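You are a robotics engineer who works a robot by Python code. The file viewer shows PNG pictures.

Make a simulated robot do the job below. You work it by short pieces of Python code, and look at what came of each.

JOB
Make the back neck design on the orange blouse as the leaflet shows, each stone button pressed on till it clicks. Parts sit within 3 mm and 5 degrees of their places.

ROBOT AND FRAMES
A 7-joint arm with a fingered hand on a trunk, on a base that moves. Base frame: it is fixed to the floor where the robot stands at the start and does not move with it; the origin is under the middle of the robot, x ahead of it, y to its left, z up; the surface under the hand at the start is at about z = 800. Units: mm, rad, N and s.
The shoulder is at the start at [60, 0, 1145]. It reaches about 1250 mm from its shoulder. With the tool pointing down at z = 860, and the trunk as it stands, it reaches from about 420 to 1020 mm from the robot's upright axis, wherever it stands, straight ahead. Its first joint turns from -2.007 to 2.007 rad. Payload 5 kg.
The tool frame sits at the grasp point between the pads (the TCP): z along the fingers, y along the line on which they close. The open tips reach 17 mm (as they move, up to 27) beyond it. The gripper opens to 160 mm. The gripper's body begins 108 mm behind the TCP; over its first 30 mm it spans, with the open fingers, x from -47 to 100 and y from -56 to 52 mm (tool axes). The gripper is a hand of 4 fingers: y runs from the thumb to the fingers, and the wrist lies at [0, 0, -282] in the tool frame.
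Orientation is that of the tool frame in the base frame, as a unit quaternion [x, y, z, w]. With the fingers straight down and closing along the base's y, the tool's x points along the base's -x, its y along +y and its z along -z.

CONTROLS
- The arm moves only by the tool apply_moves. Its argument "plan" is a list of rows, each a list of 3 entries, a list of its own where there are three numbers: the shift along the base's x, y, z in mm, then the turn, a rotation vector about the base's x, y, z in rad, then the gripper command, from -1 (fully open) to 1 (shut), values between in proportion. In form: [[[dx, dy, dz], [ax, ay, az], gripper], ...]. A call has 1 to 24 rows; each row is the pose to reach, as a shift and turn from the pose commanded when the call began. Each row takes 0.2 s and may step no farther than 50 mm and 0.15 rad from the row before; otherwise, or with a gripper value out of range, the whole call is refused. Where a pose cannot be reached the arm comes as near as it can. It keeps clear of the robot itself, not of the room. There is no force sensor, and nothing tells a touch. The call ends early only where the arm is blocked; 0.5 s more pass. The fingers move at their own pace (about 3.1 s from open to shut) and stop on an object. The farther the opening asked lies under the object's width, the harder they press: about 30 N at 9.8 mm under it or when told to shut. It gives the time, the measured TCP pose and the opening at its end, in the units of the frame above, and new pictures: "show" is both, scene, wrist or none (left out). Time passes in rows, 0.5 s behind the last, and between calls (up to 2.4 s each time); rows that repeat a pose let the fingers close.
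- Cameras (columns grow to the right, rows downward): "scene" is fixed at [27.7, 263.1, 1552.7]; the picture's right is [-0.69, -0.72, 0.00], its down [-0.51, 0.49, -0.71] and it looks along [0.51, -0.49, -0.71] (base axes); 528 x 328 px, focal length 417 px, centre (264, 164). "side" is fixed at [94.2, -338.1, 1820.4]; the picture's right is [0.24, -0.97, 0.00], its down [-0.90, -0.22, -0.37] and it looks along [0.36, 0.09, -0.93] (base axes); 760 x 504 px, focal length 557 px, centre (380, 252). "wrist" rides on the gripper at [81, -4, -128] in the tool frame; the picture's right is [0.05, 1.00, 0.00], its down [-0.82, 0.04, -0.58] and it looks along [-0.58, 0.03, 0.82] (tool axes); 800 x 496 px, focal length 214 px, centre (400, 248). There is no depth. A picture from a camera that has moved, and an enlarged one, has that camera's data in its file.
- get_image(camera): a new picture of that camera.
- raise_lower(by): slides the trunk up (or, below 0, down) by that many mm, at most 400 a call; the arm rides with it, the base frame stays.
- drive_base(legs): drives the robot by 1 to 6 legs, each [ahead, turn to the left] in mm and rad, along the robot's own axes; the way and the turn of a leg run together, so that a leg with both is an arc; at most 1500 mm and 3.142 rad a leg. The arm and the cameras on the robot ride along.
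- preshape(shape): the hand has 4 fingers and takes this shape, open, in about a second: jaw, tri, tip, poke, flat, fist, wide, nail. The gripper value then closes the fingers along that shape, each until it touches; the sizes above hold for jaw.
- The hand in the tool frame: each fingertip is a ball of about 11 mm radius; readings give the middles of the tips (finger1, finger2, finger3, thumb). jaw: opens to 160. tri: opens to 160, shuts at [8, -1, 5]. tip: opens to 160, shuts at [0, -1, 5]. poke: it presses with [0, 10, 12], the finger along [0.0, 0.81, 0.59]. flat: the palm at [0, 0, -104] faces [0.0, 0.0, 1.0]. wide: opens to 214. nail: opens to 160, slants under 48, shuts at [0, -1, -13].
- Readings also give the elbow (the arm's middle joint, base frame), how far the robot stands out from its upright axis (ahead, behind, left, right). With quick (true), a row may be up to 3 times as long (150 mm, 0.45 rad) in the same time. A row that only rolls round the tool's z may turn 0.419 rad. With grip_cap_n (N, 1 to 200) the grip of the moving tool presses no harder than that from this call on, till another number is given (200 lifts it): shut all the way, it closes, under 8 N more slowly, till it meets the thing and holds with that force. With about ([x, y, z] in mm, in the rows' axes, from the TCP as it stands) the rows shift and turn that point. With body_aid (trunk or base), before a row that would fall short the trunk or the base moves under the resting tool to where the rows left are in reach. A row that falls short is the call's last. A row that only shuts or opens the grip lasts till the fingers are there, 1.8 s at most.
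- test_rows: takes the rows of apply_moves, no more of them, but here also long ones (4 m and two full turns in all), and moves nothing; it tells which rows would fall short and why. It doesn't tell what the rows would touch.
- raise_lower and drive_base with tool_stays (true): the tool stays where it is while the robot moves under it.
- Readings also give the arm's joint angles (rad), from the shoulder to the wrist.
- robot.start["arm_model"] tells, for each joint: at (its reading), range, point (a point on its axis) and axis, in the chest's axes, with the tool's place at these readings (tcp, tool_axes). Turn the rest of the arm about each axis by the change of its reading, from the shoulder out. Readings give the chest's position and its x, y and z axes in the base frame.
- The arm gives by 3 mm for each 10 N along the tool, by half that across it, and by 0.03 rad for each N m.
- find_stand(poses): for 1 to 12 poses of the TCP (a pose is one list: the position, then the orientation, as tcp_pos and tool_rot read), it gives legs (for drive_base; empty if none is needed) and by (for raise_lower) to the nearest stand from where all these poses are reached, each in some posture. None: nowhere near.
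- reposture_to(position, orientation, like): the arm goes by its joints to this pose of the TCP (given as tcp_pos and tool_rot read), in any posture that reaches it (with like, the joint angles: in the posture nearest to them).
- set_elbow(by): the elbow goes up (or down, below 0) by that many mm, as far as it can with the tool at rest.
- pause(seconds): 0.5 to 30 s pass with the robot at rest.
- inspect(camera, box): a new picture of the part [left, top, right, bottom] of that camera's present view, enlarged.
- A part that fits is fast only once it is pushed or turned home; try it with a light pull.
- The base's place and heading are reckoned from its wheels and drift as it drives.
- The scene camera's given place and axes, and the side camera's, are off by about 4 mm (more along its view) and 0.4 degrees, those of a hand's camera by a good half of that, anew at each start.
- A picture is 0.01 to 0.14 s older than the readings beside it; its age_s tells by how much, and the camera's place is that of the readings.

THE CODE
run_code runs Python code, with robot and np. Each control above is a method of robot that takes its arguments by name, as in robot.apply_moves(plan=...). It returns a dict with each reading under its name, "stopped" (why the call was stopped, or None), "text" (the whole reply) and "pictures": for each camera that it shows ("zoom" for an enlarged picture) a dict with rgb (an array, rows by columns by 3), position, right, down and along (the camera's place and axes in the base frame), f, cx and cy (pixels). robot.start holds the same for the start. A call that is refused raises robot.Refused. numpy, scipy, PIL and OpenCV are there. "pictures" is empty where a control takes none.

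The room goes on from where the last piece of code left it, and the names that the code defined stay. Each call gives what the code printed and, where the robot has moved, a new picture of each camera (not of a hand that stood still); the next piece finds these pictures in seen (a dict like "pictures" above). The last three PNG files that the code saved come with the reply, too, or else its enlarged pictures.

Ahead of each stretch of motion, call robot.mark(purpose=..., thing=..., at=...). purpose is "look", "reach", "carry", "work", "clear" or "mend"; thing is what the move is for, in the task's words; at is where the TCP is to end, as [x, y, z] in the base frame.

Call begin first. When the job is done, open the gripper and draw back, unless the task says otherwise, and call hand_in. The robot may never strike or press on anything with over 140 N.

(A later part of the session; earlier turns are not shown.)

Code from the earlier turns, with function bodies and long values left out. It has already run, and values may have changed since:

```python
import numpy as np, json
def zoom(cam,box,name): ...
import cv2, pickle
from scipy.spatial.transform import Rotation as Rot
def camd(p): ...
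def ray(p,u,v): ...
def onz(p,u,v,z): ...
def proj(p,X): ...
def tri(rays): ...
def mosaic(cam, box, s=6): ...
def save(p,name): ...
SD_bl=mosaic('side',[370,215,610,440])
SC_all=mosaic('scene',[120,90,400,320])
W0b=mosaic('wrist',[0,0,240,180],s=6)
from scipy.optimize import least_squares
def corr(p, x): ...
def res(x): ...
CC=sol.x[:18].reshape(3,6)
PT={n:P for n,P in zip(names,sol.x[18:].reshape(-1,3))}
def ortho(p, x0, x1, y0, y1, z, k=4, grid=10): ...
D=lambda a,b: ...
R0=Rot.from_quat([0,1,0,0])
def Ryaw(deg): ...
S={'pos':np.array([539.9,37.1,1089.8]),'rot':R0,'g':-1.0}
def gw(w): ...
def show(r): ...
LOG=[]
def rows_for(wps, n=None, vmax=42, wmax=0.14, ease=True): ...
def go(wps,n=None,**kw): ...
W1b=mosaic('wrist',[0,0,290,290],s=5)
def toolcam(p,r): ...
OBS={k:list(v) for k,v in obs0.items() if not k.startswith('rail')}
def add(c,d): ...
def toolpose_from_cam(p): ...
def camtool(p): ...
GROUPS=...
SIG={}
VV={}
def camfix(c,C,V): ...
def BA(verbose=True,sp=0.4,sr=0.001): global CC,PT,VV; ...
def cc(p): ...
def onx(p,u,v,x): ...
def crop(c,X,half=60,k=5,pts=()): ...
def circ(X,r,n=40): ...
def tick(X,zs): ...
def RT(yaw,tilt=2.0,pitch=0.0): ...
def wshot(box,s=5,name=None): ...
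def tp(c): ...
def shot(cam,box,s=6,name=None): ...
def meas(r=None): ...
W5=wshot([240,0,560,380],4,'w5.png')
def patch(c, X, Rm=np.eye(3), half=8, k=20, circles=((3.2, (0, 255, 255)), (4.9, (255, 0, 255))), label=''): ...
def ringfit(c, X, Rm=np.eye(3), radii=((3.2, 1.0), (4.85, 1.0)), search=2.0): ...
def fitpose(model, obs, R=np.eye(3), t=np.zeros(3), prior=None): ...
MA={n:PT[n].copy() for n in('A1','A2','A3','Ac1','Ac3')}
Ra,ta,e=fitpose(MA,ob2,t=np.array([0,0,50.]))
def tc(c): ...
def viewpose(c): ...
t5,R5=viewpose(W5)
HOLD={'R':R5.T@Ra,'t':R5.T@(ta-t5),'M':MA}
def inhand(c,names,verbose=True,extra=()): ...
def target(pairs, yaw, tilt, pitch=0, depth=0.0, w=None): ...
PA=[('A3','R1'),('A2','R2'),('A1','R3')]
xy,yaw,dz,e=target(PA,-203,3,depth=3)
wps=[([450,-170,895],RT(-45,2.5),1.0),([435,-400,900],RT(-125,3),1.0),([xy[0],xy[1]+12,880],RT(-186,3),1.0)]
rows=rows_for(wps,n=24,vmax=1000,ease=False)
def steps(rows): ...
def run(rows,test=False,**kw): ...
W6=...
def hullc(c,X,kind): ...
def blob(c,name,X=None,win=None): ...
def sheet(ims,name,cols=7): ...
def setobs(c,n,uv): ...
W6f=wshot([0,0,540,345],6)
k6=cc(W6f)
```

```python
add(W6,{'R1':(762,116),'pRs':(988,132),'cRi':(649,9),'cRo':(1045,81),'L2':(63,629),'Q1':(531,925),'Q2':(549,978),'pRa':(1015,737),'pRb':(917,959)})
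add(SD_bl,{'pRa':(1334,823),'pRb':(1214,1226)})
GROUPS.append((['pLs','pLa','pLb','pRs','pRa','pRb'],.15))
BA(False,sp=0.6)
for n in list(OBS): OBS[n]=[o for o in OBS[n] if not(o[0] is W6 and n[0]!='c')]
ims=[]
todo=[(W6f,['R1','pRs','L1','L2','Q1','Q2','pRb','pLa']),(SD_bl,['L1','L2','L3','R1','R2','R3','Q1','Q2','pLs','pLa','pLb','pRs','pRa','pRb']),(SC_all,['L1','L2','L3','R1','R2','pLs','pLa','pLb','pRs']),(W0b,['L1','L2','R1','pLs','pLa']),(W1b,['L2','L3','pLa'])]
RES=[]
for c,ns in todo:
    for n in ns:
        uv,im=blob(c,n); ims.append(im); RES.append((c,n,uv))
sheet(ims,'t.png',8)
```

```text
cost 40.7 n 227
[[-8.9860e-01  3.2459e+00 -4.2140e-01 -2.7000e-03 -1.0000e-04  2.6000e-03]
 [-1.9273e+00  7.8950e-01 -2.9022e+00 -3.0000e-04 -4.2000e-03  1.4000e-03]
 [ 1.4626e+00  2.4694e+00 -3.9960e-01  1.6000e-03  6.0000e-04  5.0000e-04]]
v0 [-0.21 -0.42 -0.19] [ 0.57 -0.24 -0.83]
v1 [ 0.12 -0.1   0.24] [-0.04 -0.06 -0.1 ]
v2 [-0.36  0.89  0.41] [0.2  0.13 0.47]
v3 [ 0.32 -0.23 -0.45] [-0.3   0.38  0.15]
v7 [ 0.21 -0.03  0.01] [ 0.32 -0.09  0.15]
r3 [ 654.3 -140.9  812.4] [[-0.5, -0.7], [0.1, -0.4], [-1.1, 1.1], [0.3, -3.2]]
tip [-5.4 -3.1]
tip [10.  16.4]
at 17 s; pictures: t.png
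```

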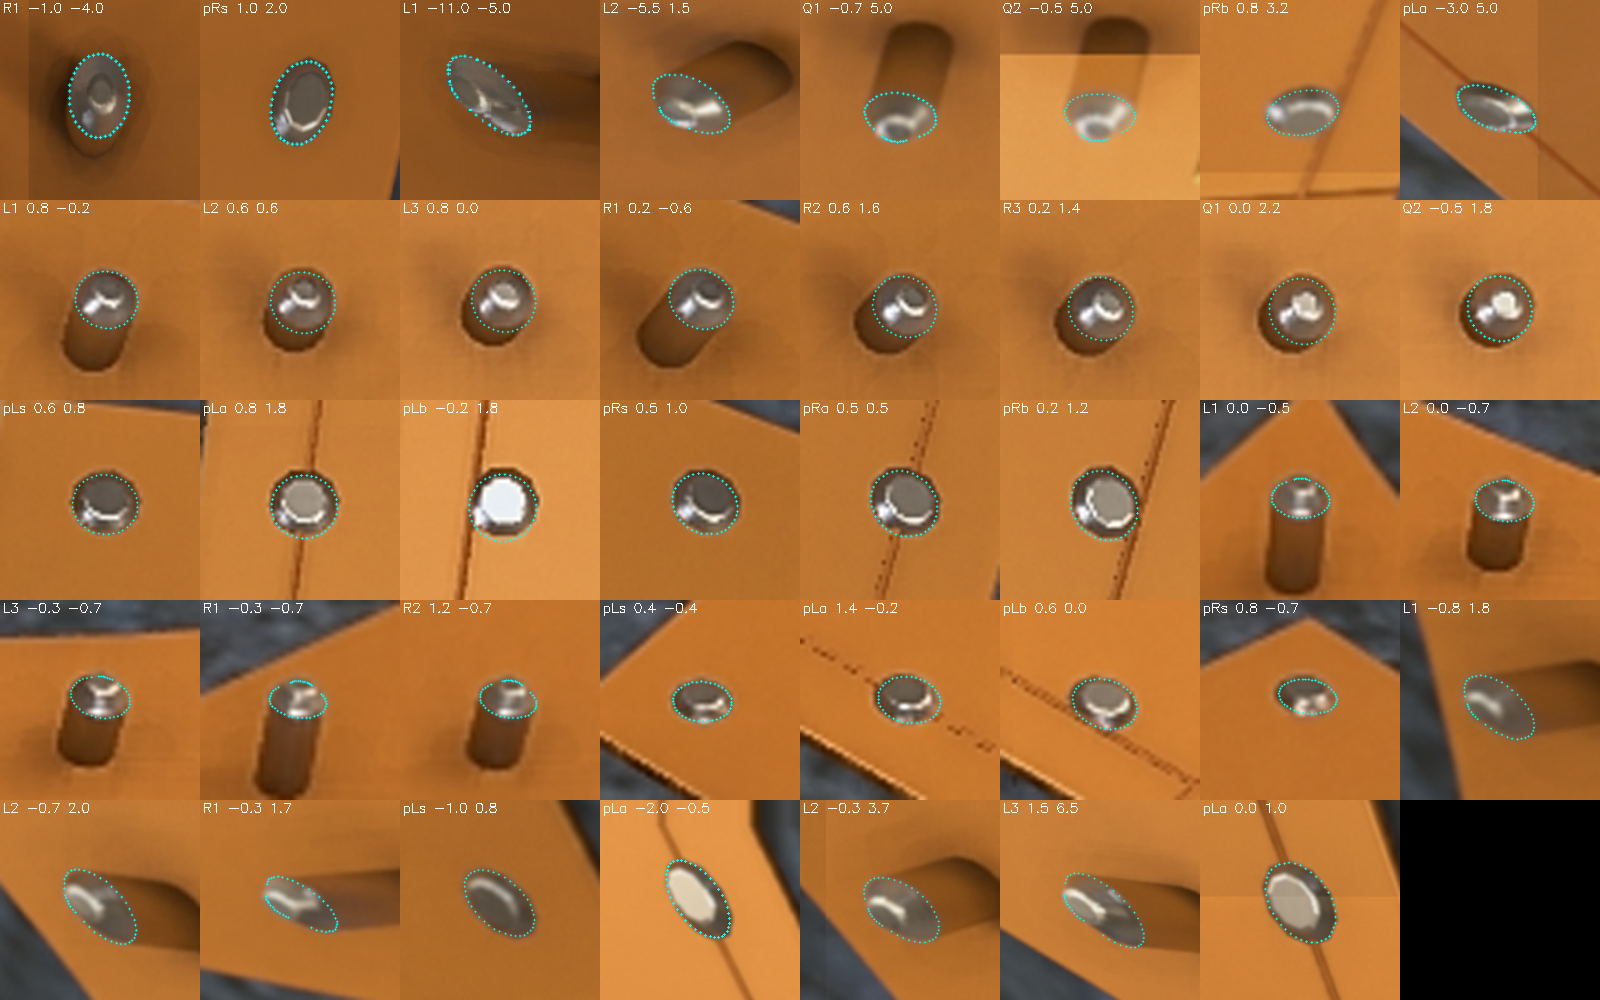

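```python
def hullc(c,X,kind):
    X=np.array(X)
    pts=np.vstack([circ(X,1.05),circ(X-[0,0,1.5],2.5)]) if kind=='post' else np.vstack([circ(X,2.0),circ(X-[0,0,0.6],2.8)])
    uv=proj(c,pts).astype(np.float32);h=cv2.convexHull(uv);m=cv2.moments(h)
    return np.array([m['m10'],m['m01']])/m['m00'],h[:,0,:],m['m00']
for c,ns in todo:
    for n in ns: setobs(c,n,blob(c,n)[0])
for n in('A1','A2','A3','B1','B2','B3','T1','T2','P1','P2'):
    for c,u,v in list(OBS[n]): setobs(c,n,ringfit(cc(c),PT[n],search=1.2)[0])
for n in('L1','L2','L3','R1','R2'): SIG[n]=1
for n in OBS:
    if n[0]=='c' or 'c' in n[1:2]: SIG[n]=1.5
BA(True,sp=0.6)
print(tc(W6f)['position'])
```

```text
cost 25.2 n 229
[[-1.6410e-01  1.4648e+00 -7.0520e-01 -4.0000e-03 -8.0000e-04  2.8000e-03]
 [-1.9059e+00  9.1800e-02 -2.9542e+00 -8.0000e-04 -4.4000e-03  2.0000e-03]
 [ 1.4982e+00  2.3555e+00 -4.9360e-01  1.3000e-03  5.0000e-04  7.0000e-04]]
v0 [-0.16 -0.46 -0.16] [ 0.44 -0.2  -0.7 ]
v1 [0.08 0.   0.44] [-0.32  0.03  0.1 ]
v2 [-0.4   0.89  0.5 ] [0.   0.02 0.35]
v3 [ 0.27 -0.27 -0.32] [-0.14  0.06  0.07]
v7 [ 0.22 -0.04 -0.43] [-0.15 -0.32  0.  ]
A1 [538.2 -67.4 815.4] [[0.0, -0.1], [-0.1, -0.1], [-0.1, -0.2], [0.0, 0.0], [0.1, -0.1]]
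A2 [454.9 -44.6 815.4] [[0.2, -0.1], [0.0, 0.1], [-0.1, -0.1], [0.1, 0.1], [0.2, 0.1], [-0.1, -0.2]]
A3 [360.  -78.3 815.4] [[0.1, -0.0], [-0.0, 0.2], [0.2, 0.2], [-0.1, -0.2], [-0.0, 0.1]]
B1 [ 536.8 -152.2  815.4] [[-0.1, -0.0], [-0.0, 0.1], [0.1, -0.1], [-0.3, 0.1]]
B2 [ 452.8 -172.2  815.5] [[-0.1, -0.1], [0.1, 0.0], [0.2, 0.1], [-0.2, -0.1]]
B3 [ 359.1 -135.4  815.4] [[0.1, -0.2], [-0.1, 0.0], [-0.0, -0.1]]
T1 [563.2  35.1 815.6] [[-0.0, -0.1], [-0.0, -0.2], [-0.0, -0.1], [0.3, -0.0], [-0.2, -0.2]]
T2 [364.3  38.4 815.3] [[0.3, -0.1], [-0.2, 0.1], [0.1, -0.2]]
P1 [650.4  34.4 815.6] [[-0.1, -0.2], [0.1, -0.3], [-0.1, -0.1], [0.2, -0.2], [-0.0, -0.2]]
P2 [614.4  35.  815.5] [[-0.1, -0.1], [0.0, -0.1], [-0.1, -0.0], [0.2, -0.0], [-0.2, -0.1]]
cLi [ 556.7 -400.3  823.5] [[0.1, 0.5], [0.3, -0.8], [0.9, -0.0]]
cLo [ 547.3 -319.6  823.5] [[0.4, -0.3], [-0.0, 0.6], [0.2, -0.2]]
cRi [ 552.6 -557.4  823.4] [[-0.5, 0.2], [-0.9, 0.6], [-1.2, -0.1], [-0.2, -0.5], [-0.1, -0.8]]
cRo [ 539.1 -637.1  823.5] [[-0.1, 1.0], [-0.1, 0.0], [-0.1, -0.7]]
cLa [ 402.5 -275.7  823.4] [[0.3, -0.2], [-0.4, -0.4], [-0.2, -0.3], [0.4, -0.2]]
pLs [ 539.3 -330.2  824.5] [[0.1, -0.4], [0.2, 0.0], [0.1, -0.4]]
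pLa [ 382.3 -287.   824.4] [[-0.1, -0.5], [-0.4, -0.7], [-0.6, 0.1], [0.5, -0.2], [-1.2, -0.6]]
pLb [ 256.5 -302.8  824.5] [[0.0, -0.3], [0.3, 0.2]]
pRs [ 531.4 -626.2  824.5] [[0.1, 0.0], [-0.0, -0.0], [-0.2, 0.2]]
L1 [ 540.3 -379.   834.7] [[-0.1, 0.3], [0.4, -0.2], [0.1, -0.2], [0.4, 0.2]]
L2 [ 439.5 -375.4  831.8] [[0.1, -0.1], [0.0, -0.8], [0.1, -0.3], [0.0, -0.1], [0.1, -0.7]]
L3 [ 366.9 -422.4  831.8] [[0.1, -0.4], [0.1, -0.5], [0.2, -0.4]]
R1 [ 534.9 -577.9  834.7] [[0.3, 2.5], [-0.0, 0.3], [0.4, 0.7], [0.2, -0.1], [0.4, -0.2]]
R2 [ 434.2 -576.   831.8] [[0.0, 0.0], [-0.1, 0.1]]
G [667.6 -42.4 812.5] [[0.5, 0.2], [-0.2, 0.8], [-0.9, 0.6], [0.9, 0.4]]
w1 [654.9 -92.8 812.7] [[-0.1, -0.2], [0.9, -0.1], [-0.8, 1.7], [1.6, -0.8]]
r3 [ 654.3 -140.8  812.7] [[-0.5, -0.6], [0.3, -0.2], [-0.9, 1.4], [0.3, -2.8]]
g2 [ 675.3 -213.6  812.7] [[-0.5, -0.5], [-0.5, -0.0], [-1.5, -1.6]]
r1 [607.9 -44.2 812.7] [[0.1, 0.3], [0.6, -1.0], [-0.8, 0.8], [2.4, 0.2]]
r2 [611.2 -79.9 812.7] [[-0.3, 0.1], [0.2, -0.0], [-0.8, 1.5], [0.6, -1.0]]
w2 [ 606.5 -140.   812.7] [[-0.1, 0.1], [-0.3, -0.1], [-0.8, 1.7], [0.3, -2.3]]
g1 [ 613.6 -185.9  812.7] [[-0.3, -0.1], [-0.3, 0.7], [-1.5, 1.2], [0.2, -0.9]]
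Bc1 [ 338.3 -133.5  815.7] [[0.3, 0.9], [0.3, 2.5], [-0.2, 0.2]]
Bc2 [ 354.1 -115.9  815.7] [[0.3, 1.0], [-0.5, 0.6], [1.5, 0.0]]
Bc3 [ 564.1 -118.9  815.6] [[1.7, 3.2], [0.4, 0.9], [0.5, 0.3], [-0.8, 0.1]]
Bc4 [ 579.5 -136.5  815.7] [[-1.0, 1.5], [-0.0, 0.8], [-0.5, 0.5], [-0.8, -0.3], [1.0, -0.2]]
Ac1 [339.  -79.6 815.7] [[-0.4, 0.4], [-0.5, 1.5], [-0.6, -0.0]]
Ac3 [580.5 -84.5 815.6] [[-0.9, -0.2], [-0.9, 0.6], [0.0, 0.3], [0.0, -0.3], [-0.7, 1.0], [0.5, 1.4]]
R3 [ 364.2 -525.3  831.8] [[0.0, -0.0]]
Q1 [ 299.2 -472.   831.8] [[0.1, 0.2], [-0.1, -0.1]]
Q2 [ 263.1 -471.   831.8] [[-0.0, -0.2], [-0.0, 0.1]]
pRa [ 372.5 -661.2  824.5] [[0.0, 0.0]]
pRb [ 247.8 -638.8  824.5] [[0.2, -0.4], [-0.2, 0.1]]
tip [-5.9 -2.1]
tip [10.  17.6]
[  80.6922231    -3.31748473 -128.56234862]
at 17 s; pictures: none, as the robot has not moved
```

```python
def remodel(M,names,z):
    for n in names: M[n]=np.r_[PT[n][:2],z]
oldH={n:HOLD['R']@MA[n]+HOLD['t'] for n in('A1','A2','A3')}
MA={};MB={};MT={};MP={}
remodel(MA,['A1','A2','A3'],815.4);remodel(MB,['B1','B2','B3'],815.4);remodel(MT,['T1','T2'],815.4);remodel(MP,['P1','P2'],815.4)
def kabsch(A,B):
    A=np.array(A);B=np.array(B);R=Rot.align_vectors(B-B.mean(0),A-A.mean(0))[0].as_matrix();return R,B.mean(0)-R@A.mean(0)
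HOLD['M']=MA;HOLD['R'],HOLD['t']=kabsch([MA[n] for n in oldH],[oldH[n]+[1.3,0,-1.5] for n in oldH])
_=inhand(W6f,['A1','A2','A3']);_=inhand(W6f,['A1','A2','A3'])
xy,yaw,dz,e=target(PA,-203,3,depth=3);print(xy,yaw,dz,e.round(2))
zt=834.7+4-dz[0]
OFF=np.array([1.2,0.5,0.3])   # command minus camera-fitted pose, for this heading
r=go([(np.r_[xy,zt+14]+OFF,RT(yaw,3),1.0),(np.r_[xy,zt]+OFF,RT(yaw,3),1.0)],n=8)
W7=wshot([0,0,660,345],6); save(cv2.resize(W7['rgb'],None,fx=.4,fy=.4,interpolation=cv2.INTER_AREA),'w7.png'); print(tp(W7))
```

```text
holes in tool {'A1': [-77.67, -20.49, -5.93], 'A2': [7.02, -3.41, -6.3], 'A3': [99.41, -43.43, -4.39]} change [-0.6  -0.11 -0.09] res [-0.1  0.   0.2 -0.  -0.   0. ]
holes in tool {'A1': [-77.61, -20.45, -5.98], 'A2': [7.1, -3.44, -6.5], 'A3': [99.45, -43.52, -4.12]} change [-0.64 -0.02 -0.05] res [-0.1  0.   0.2 -0.  -0.   0. ]
[ 426.33898426 -576.10376765] -204.51332624900937 [-1.15238639  3.32831159  1.91363603] [-0.09 -0.02  0.06  0.08  0.03 -0.05]
t 19.2 pos [426.1, -575.3, 839.8] rpy [ 2.8300e+00 -9.0000e-02  1.5551e+02] w 13.7 stop None cmd [ 427.5 -575.6  840.2]
  tips [[30.2, 108.0, -2.8], [-0.2, 15.0, -12.9], [-30.3, 107.9, -2.8], [0.5, -21.4, -13.4]] q [0.562, 0.857, -0.585, 1.772, 0.646, 0.681, 0.508] elbow [386.7, -234.4, 1444.9]
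(array([ 424.96, -577.52,  838.97]), array([2.9200e+00, 3.0000e-02, 1.5563e+02]))
at 19 s; pictures: scene, wrist, side, w7.png
```

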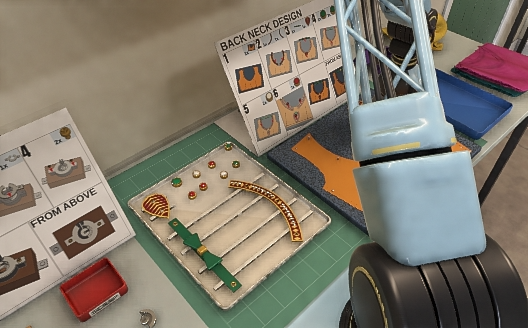

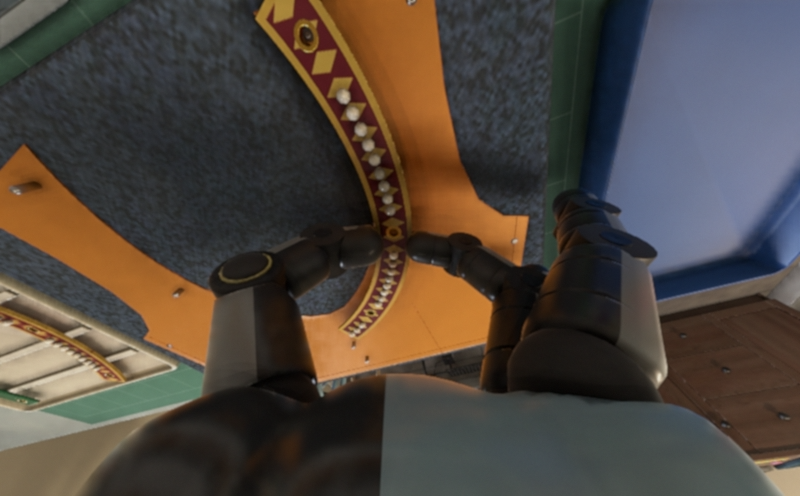

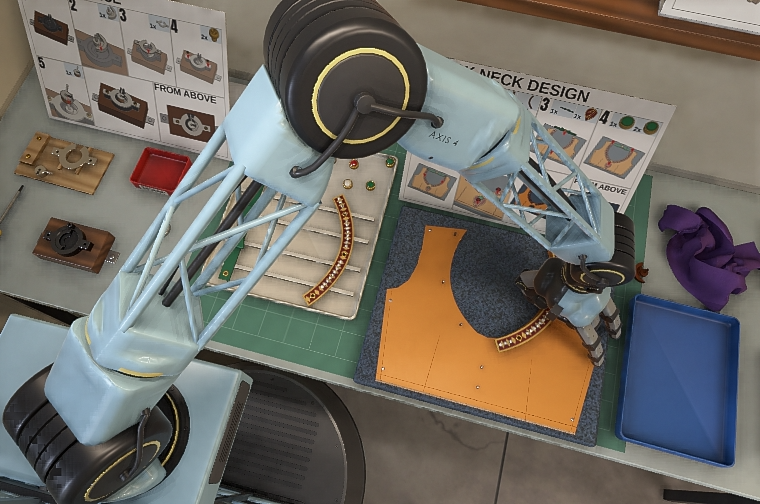

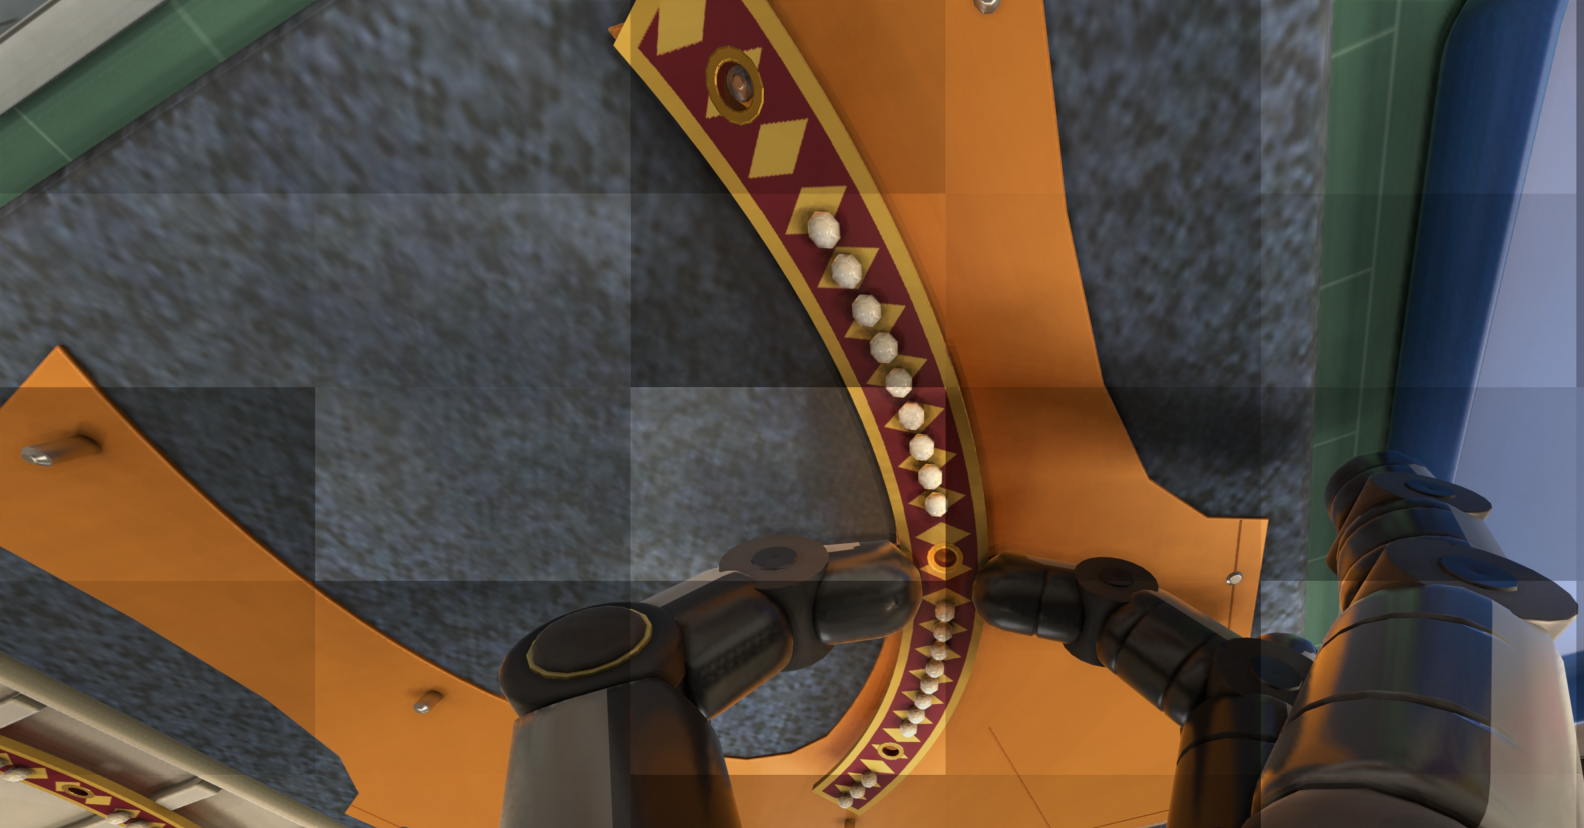

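```python
def locate(c,names,sp=1.0,sr=0.0015,win=None,extra=()):
    ims=[];uvs=[]
    for it in range(2):
        ims=[];uvs=[]
        for n in names:
            uv,im=blob(c,n); ims.append(im); uvs.append((PT[n],uv))
        uvs+=[(np.array(X),np.array(uv)) for X,uv in extra]
        def res(v):
            k=camfix(c,CC,{c['view']:v})
            return np.r_[np.concatenate([(proj(k,X)-uv)/1.0 for X,uv in uvs]),v/np.array([sp]*3+[sr]*3)]
        s=least_squares(res,VV.get(c['view'],np.zeros(6)),x_scale=[1,1,1,.005,.005,.005],loss='soft_l1',f_scale=1.5)
        VV[c['view']]=s.x
    print('view',s.x[:3].round(2),(s.x[3:]*1e3).round(1),'res',s.fun[:-6].round(1))
    return ims
def report(c,pairs,depth=3):
    t,R=viewpose(c);M=HOLD['M'];E=[]
    for h,p in pairs:
        W=R@(HOLD['R']@(M[h]-[0,0,depth])+HOLD['t'])+t;E.append(W-PT[p]);print(h,'bottom minus',p,'tip',(W-PT[p]).round(2))
    e=(Rot.from_matrix(R)*R0.inv()).as_euler('xyz',degrees=True)
    xy,yaw,dz,_=target(pairs,e[2],e[0],e[1],depth)
    print('tool',t.round(2),e.round(2),'need dxy',(xy-t[:2]).round(2),'dyaw',round(yaw-e[2],2))
    return xy-t[:2],yaw-e[2]
W7b=wshot([330,300,400,380],6)
W7=wshot([0,0,660,375],6)
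ims=locate(W7,['L1','L2','pRa','Q1','Q2'])
for i in range(3): i2=inhand(W7,['A1','A2','A3'])
d,dy=report(W7,PA)
t_,R_=viewpose(W7)
ims.append(patch(cc(W7),PT['R1'],half=5,circles=((1.05,(0,255,255)),(2.5,(255,0,255))),label='R1'))
SD7=shot('side',[485,300,560,360],8)
Wa1=R_@(HOLD['R']@MA['A1']+HOLD['t'])+t_
ims.append(patch(cc(SD7),Wa1,half=7,k=14,label='A1 side'));print(ringfit(cc(SD7),Wa1)[1]-Wa1)
sheet(ims+[cv2.resize(i,(200,200)) for i in i2],'t.png',5)
```

```text
view [-0.63  0.73  0.66] [ 0.1 -0.3 -0.4] res [ 0.  -0.1  0.   0.4  0.   0.2 -0.1 -0.3 -0.1 -0. ]
holes in tool {'A1': [-77.69, -20.69, -5.92], 'A2': [6.98, -3.46, -6.31], 'A3': [99.44, -43.33, -4.57]} change [0.77 0.07 0.15] res [ 0.2 -0.  -0.2  0.1  0.1 -0. ]
holes in tool {'A1': [-77.67, -20.69, -5.93], 'A2': [6.99, -3.46, -6.25], 'A3': [99.45, -43.34, -4.52]} change [ 0.08 -0.03 -0.01] res [ 0. -0. -0.  0.  0. -0.]
holes in tool {'A1': [-77.67, -20.69, -5.93], 'A2': [6.99, -3.46, -6.25], 'A3': [99.45, -43.34, -4.52]} change [0. 0. 0.] res [0. 0. 0. 0. 0. 0.]
A3 bottom minus R1 tip [-2.15 -0.59  4.29]
A2 bottom minus R2 tip [-2.03 -0.51 10.91]
A1 bottom minus R3 tip [-2.03 -0.59  9.65]
tool [ 424.33 -576.79  839.63] [2.900e+00 4.000e-02 1.556e+02] need dxy [2.07 0.56] dyaw 0.01
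[0. 0. 0.]
at 19 s; pictures: t.png
```

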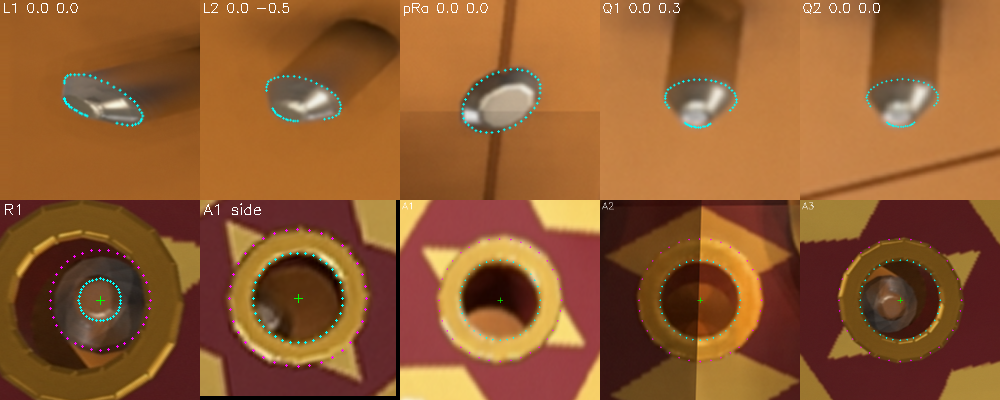

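```python
def zoomat(cam,X,s=6,tool=False):
    base=robot.get_image(camera=cam)['pictures'][cam]
    c=camd(base);c['cam']=cam;c['view']=('v%d'%len(LOG)) if cam=='wrist' else None
    H,W=base['rgb'].shape[:2]
    u,v=proj(tc(c) if tool else cc(c),X);w,h=W/s,H/s
    l=float(np.clip(u-w/2,0,W-w));t=float(np.clip(v-h/2,0,H-h))
    p=robot.inspect(camera=cam,box=[l,t,l+w,t+h])['pictures']['zoom']
    q=camd(p);q['rgb']=p['rgb'];q['cam']=cam;q['view']=c['view'];return q
def locate2(names,sp=1.0,sr=0.0015,quiet=False):
    cs={n:zoomat('wrist',PT[n]) for n in names}
    c0=cs[names[0]]
    for it in range(2):
        ims=[];uvs=[]
        for n in names:
            uv,im=blob(cs[n],n); ims.append(im); uvs.append((cs[n],PT[n],uv))
        def res(v):
            return np.r_[np.concatenate([(proj(camfix(c,CC,{c['view']:v}),X)-uv)/1.0 for c,X,uv in uvs]),v/np.array([sp]*3+[sr]*3)]
        s=least_squares(res,VV.get(c0['view'],np.zeros(6)),x_scale=[1,1,1,.005,.005,.005],loss='soft_l1',f_scale=1.5)
        VV[c0['view']]=s.x
    print('view',s.x[:3].round(2),(s.x[3:]*1e3).round(1),'res',s.fun[:-6].round(1))
    return c0,ims
def inhand2(names,prior=[3,3,2,.05,.05,.05],search=2.0,its=2):
    M=HOLD['M'];cs={n:zoomat('wrist',HOLD['R']@M[n]+HOLD['t'],tool=True) for n in names}
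    R0_,t0_=HOLD['R'],HOLD['t']
    for it in range(its):
        R,t=HOLD['R'],HOLD['t'];ob=[];ims=[]
        for n in names:
            k=tc(cs[n]);uv,P=ringfit(k,R@M[n]+t,R,search=search); ob.append((k,n,uv[0],uv[1],0.5)); ims.append(cv2.resize(patch(k,P,R,label=n),(200,200),interpolation=cv2.INTER_AREA))
        HOLD['R'],HOLD['t'],e=fitpose(M,ob,R,t,prior=prior)
    print('holes in tool',{n:(HOLD['R']@M[n]+HOLD['t']).round(2).tolist() for n in names},'change',np.degrees(Rot.from_matrix(HOLD['R']@R0_.T).as_rotvec()).round(2),'res',e[:-6].round(1))
    return ims
def nudge(d,dyaw=0,n=3,g=None,**kw):
    return go([(S['pos']+np.array(d,float),Rot.from_euler('z',dyaw,degrees=True)*S['rot'],S['g'] if g is None else g)],n=n,**kw)
r=nudge([2.07,0.56,-2.3],0,n=3)
c,ims=locate2(['L1','L2','pRa','Q1','Q2']); ims+=inhand2(['A1','A2','A3']); report(c,PA); sheet(ims,'t.png',8)
```

```text
t 19.9 pos [429.1, -574.2, 839.1] rpy [ 2.8300e+00 -9.0000e-02  1.5562e+02] w 13.7 stop None cmd [ 429.6 -575.   837.9]
  tips [[30.2, 108.0, -2.8], [-0.2, 15.0, -12.9], [-30.3, 107.9, -2.8], [0.5, -21.4, -13.4]] q [0.56, 0.86, -0.583, 1.772, 0.648, 0.677, 0.508] elbow [386.5, -232.2, 1444.6]
view [-0.51  0.24 -0.42] [-1.1 -0.5 -0.3] res [ 0.2  0.2 -0.5  0.   0.4  0.3 -0.  -0.4 -0.3 -0.4]
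holes in tool {'A1': [-77.67, -20.69, -5.93], 'A2': [6.99, -3.46, -6.25], 'A3': [99.45, -43.34, -4.52]} change [0. 0. 0.] res [0. 0. 0. 0. 0. 0.]
A3 bottom minus R1 tip [-0.38  0.82  1.77]
A2 bottom minus R2 tip [-0.27  0.8   8.41]
A1 bottom minus R3 tip [-0.32  0.65  7.2 ]
tool [ 426.09 -575.49  837.12] [2.8600e+00 2.0000e-02 1.5566e+02] need dxy [ 0.31 -0.74] dyaw -0.05
at 20 s; pictures: scene, wrist, side, t.png
```

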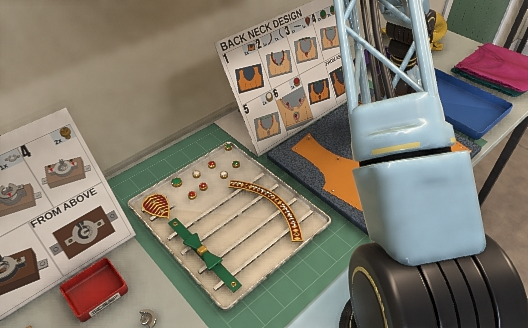

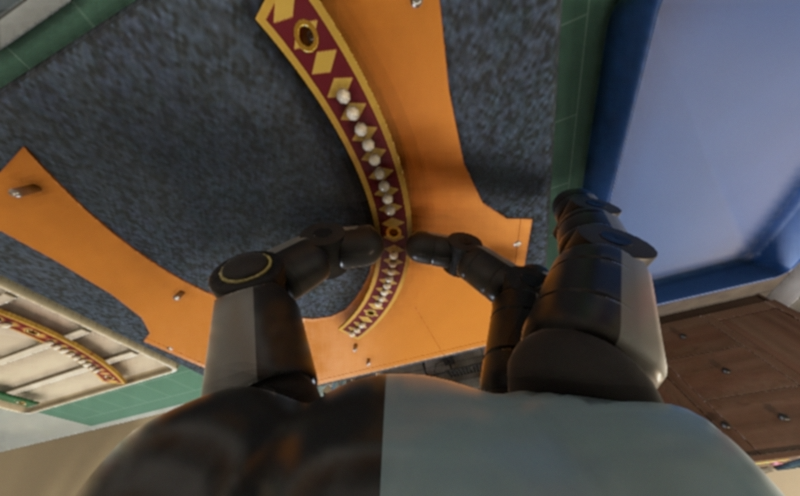

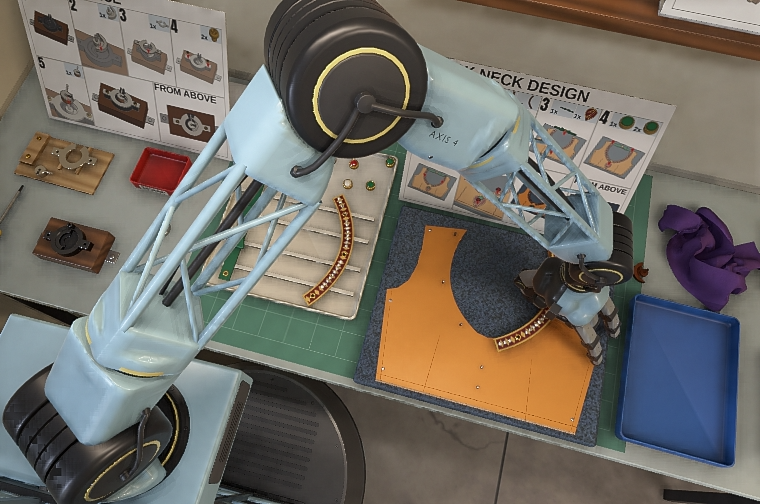

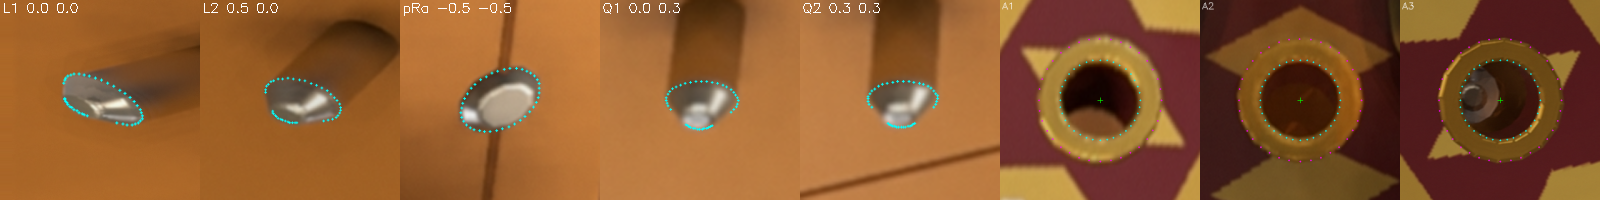

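```python
p=S['pos'].copy()
r=run([(p+[0.3,-0.6,-dz],S['rot'],1.0) for dz in (1,2.5,4,5.5,7,8.5,10,11.5,12.5)])
c,ims=locate2(['L1','L2','pRa','Q1','Q2']); ims+=inhand2(['A1','A2','A3']); report(c,PA); sheet(ims,'t.png',8)
W8=wshot([240,0,560,380],3,'w8.png')
```

```text
t 22.1 pos [430.1, -575.1, 825.4] rpy [2.8100e+00 2.0000e-02 1.5563e+02] w 13.7 stop None cmd [ 429.9 -575.6  825.4]
  tips [[30.2, 108.0, -2.8], [-0.2, 15.0, -12.9], [-30.3, 107.9, -2.8], [0.5, -21.4, -13.4]] q [0.567, 0.878, -0.571, 1.768, 0.656, 0.663, 0.503] elbow [391.3, -237.5, 1437.0]
view [0.66 1.73 3.13] [ -0.3 -24.    8.4] res [ -0.8   2.6  19.1 -28.3   0.6  -0.6  -0.5  -1.4  -2.3   4.2]
holes in tool {'A1': [-77.55, -20.55, -5.94], 'A2': [7.14, -3.45, -6.59], 'A3': [99.54, -43.44, -4.23]} change [-0.94  0.02 -0.09] res [-0.  0.  0. -0. -0.  0.]
A3 bottom minus R1 tip [ 1.05  2.57 -4.41]
A2 bottom minus R2 tip [1.1  1.48 0.34]
A1 bottom minus R3 tip [ 0.54  0.52 -2.98]
tool [ 427.43 -574.79  828.52] [  2.32   1.34 156.21] need dxy [-1.09 -1.31] dyaw -0.73
at 22 s; pictures: scene, wrist, side, t.png, w8.png
```

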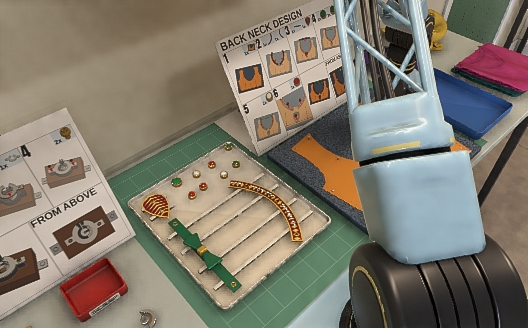

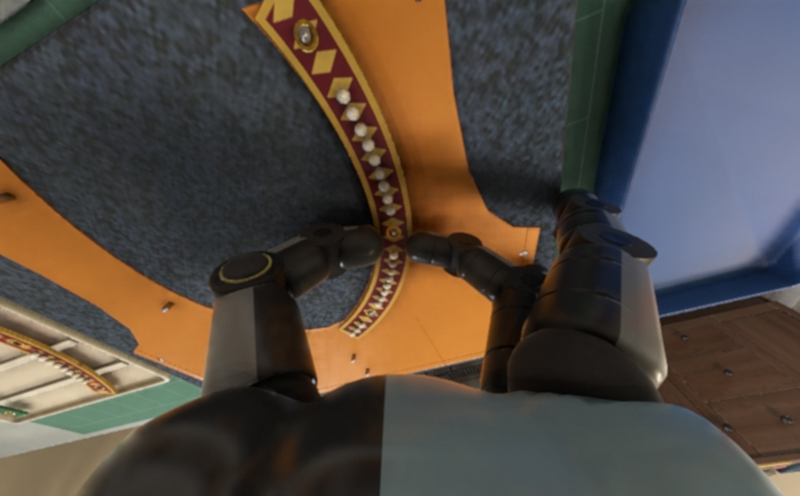

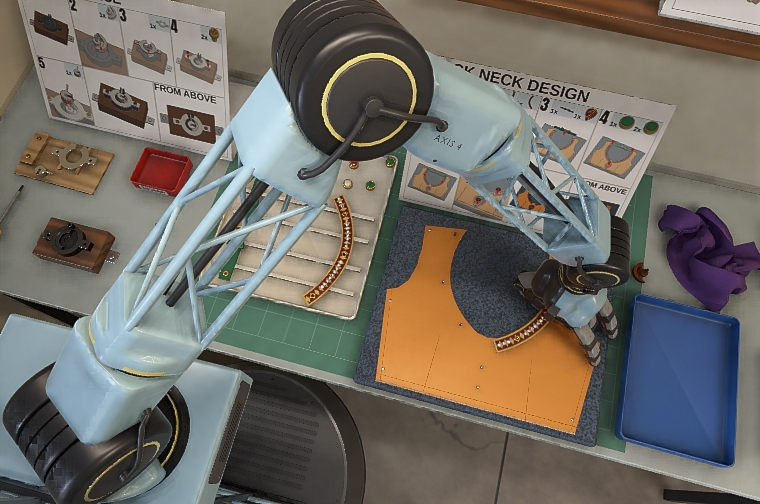

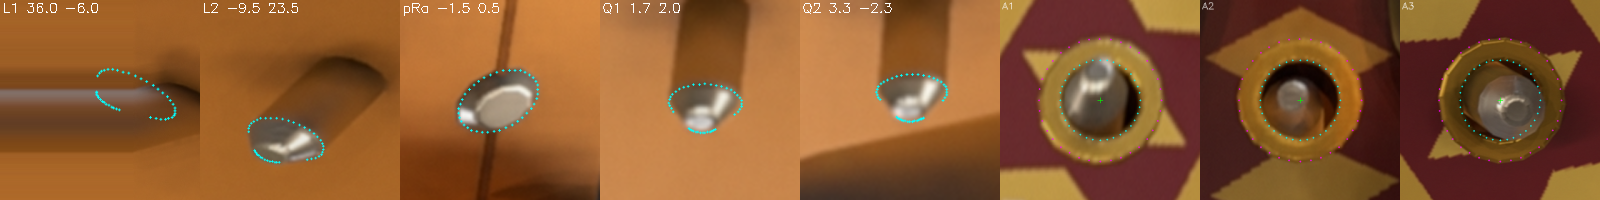

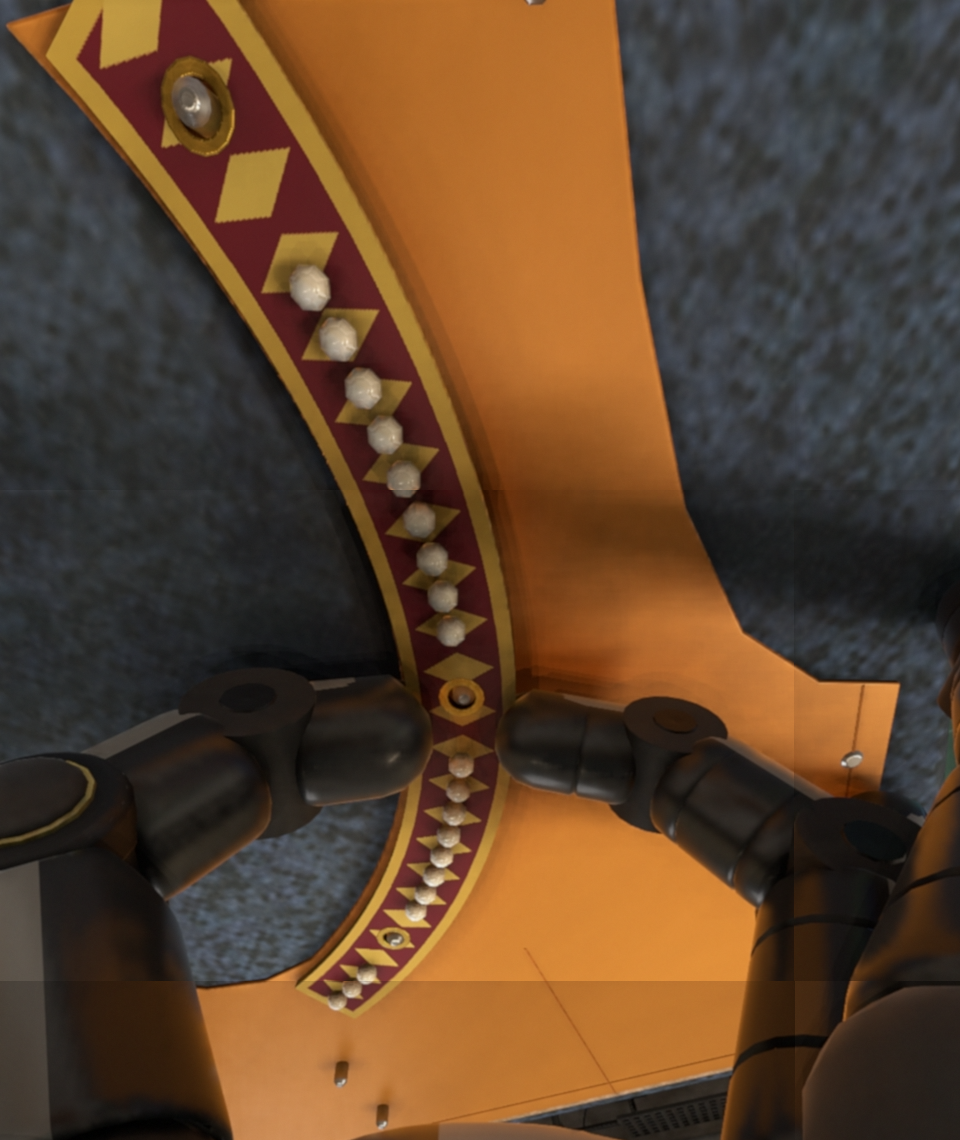

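```python
del VV[c['view']]
robot.mark(purpose='clear',thing='right neck border',at=[430,-575,880])
r=run([(S['pos'],S['rot'],gw(34))])
p=S['pos'].copy()
r=run([(p+[0,0,dz],S['rot'],gw(34)) for dz in (4,12,28,50)])
W9=wshot([150,0,650,380],3,'w9.png')
SD2=shot('side',[190,120,405,325],6,'sd2.png')
```

```text
t 23.7 pos [430.1, -575.1, 825.4] rpy [2.8100e+00 2.0000e-02 1.5563e+02] w 33.3 stop None cmd [ 429.9 -575.6  825.4]
  tips [[30.0, 123.9, -14.4], [-0.5, 26.5, -11.8], [-30.4, 124.0, -14.4], [-0.6, -29.5, -13.7]] q [0.567, 0.878, -0.571, 1.768, 0.656, 0.663, 0.503] elbow [391.3, -237.5, 1437.0]
t 25.0 pos [429.1, -575.5, 876.0] rpy [2.9200e+00 4.0000e-02 1.5563e+02] w 34.1 stop None cmd [ 429.9 -575.6  875.4]
  tips [[29.8, 124.2, -15.2], [-0.5, 26.5, -11.8], [-30.7, 124.5, -15.8], [-0.6, -29.5, -13.7]] q [0.527, 0.819, -0.635, 1.77, 0.63, 0.735, 0.518] elbow [386.0, -217.4, 1460.3]
at 25 s; pictures: scene, wrist, side, w9.png, sd2.png
```

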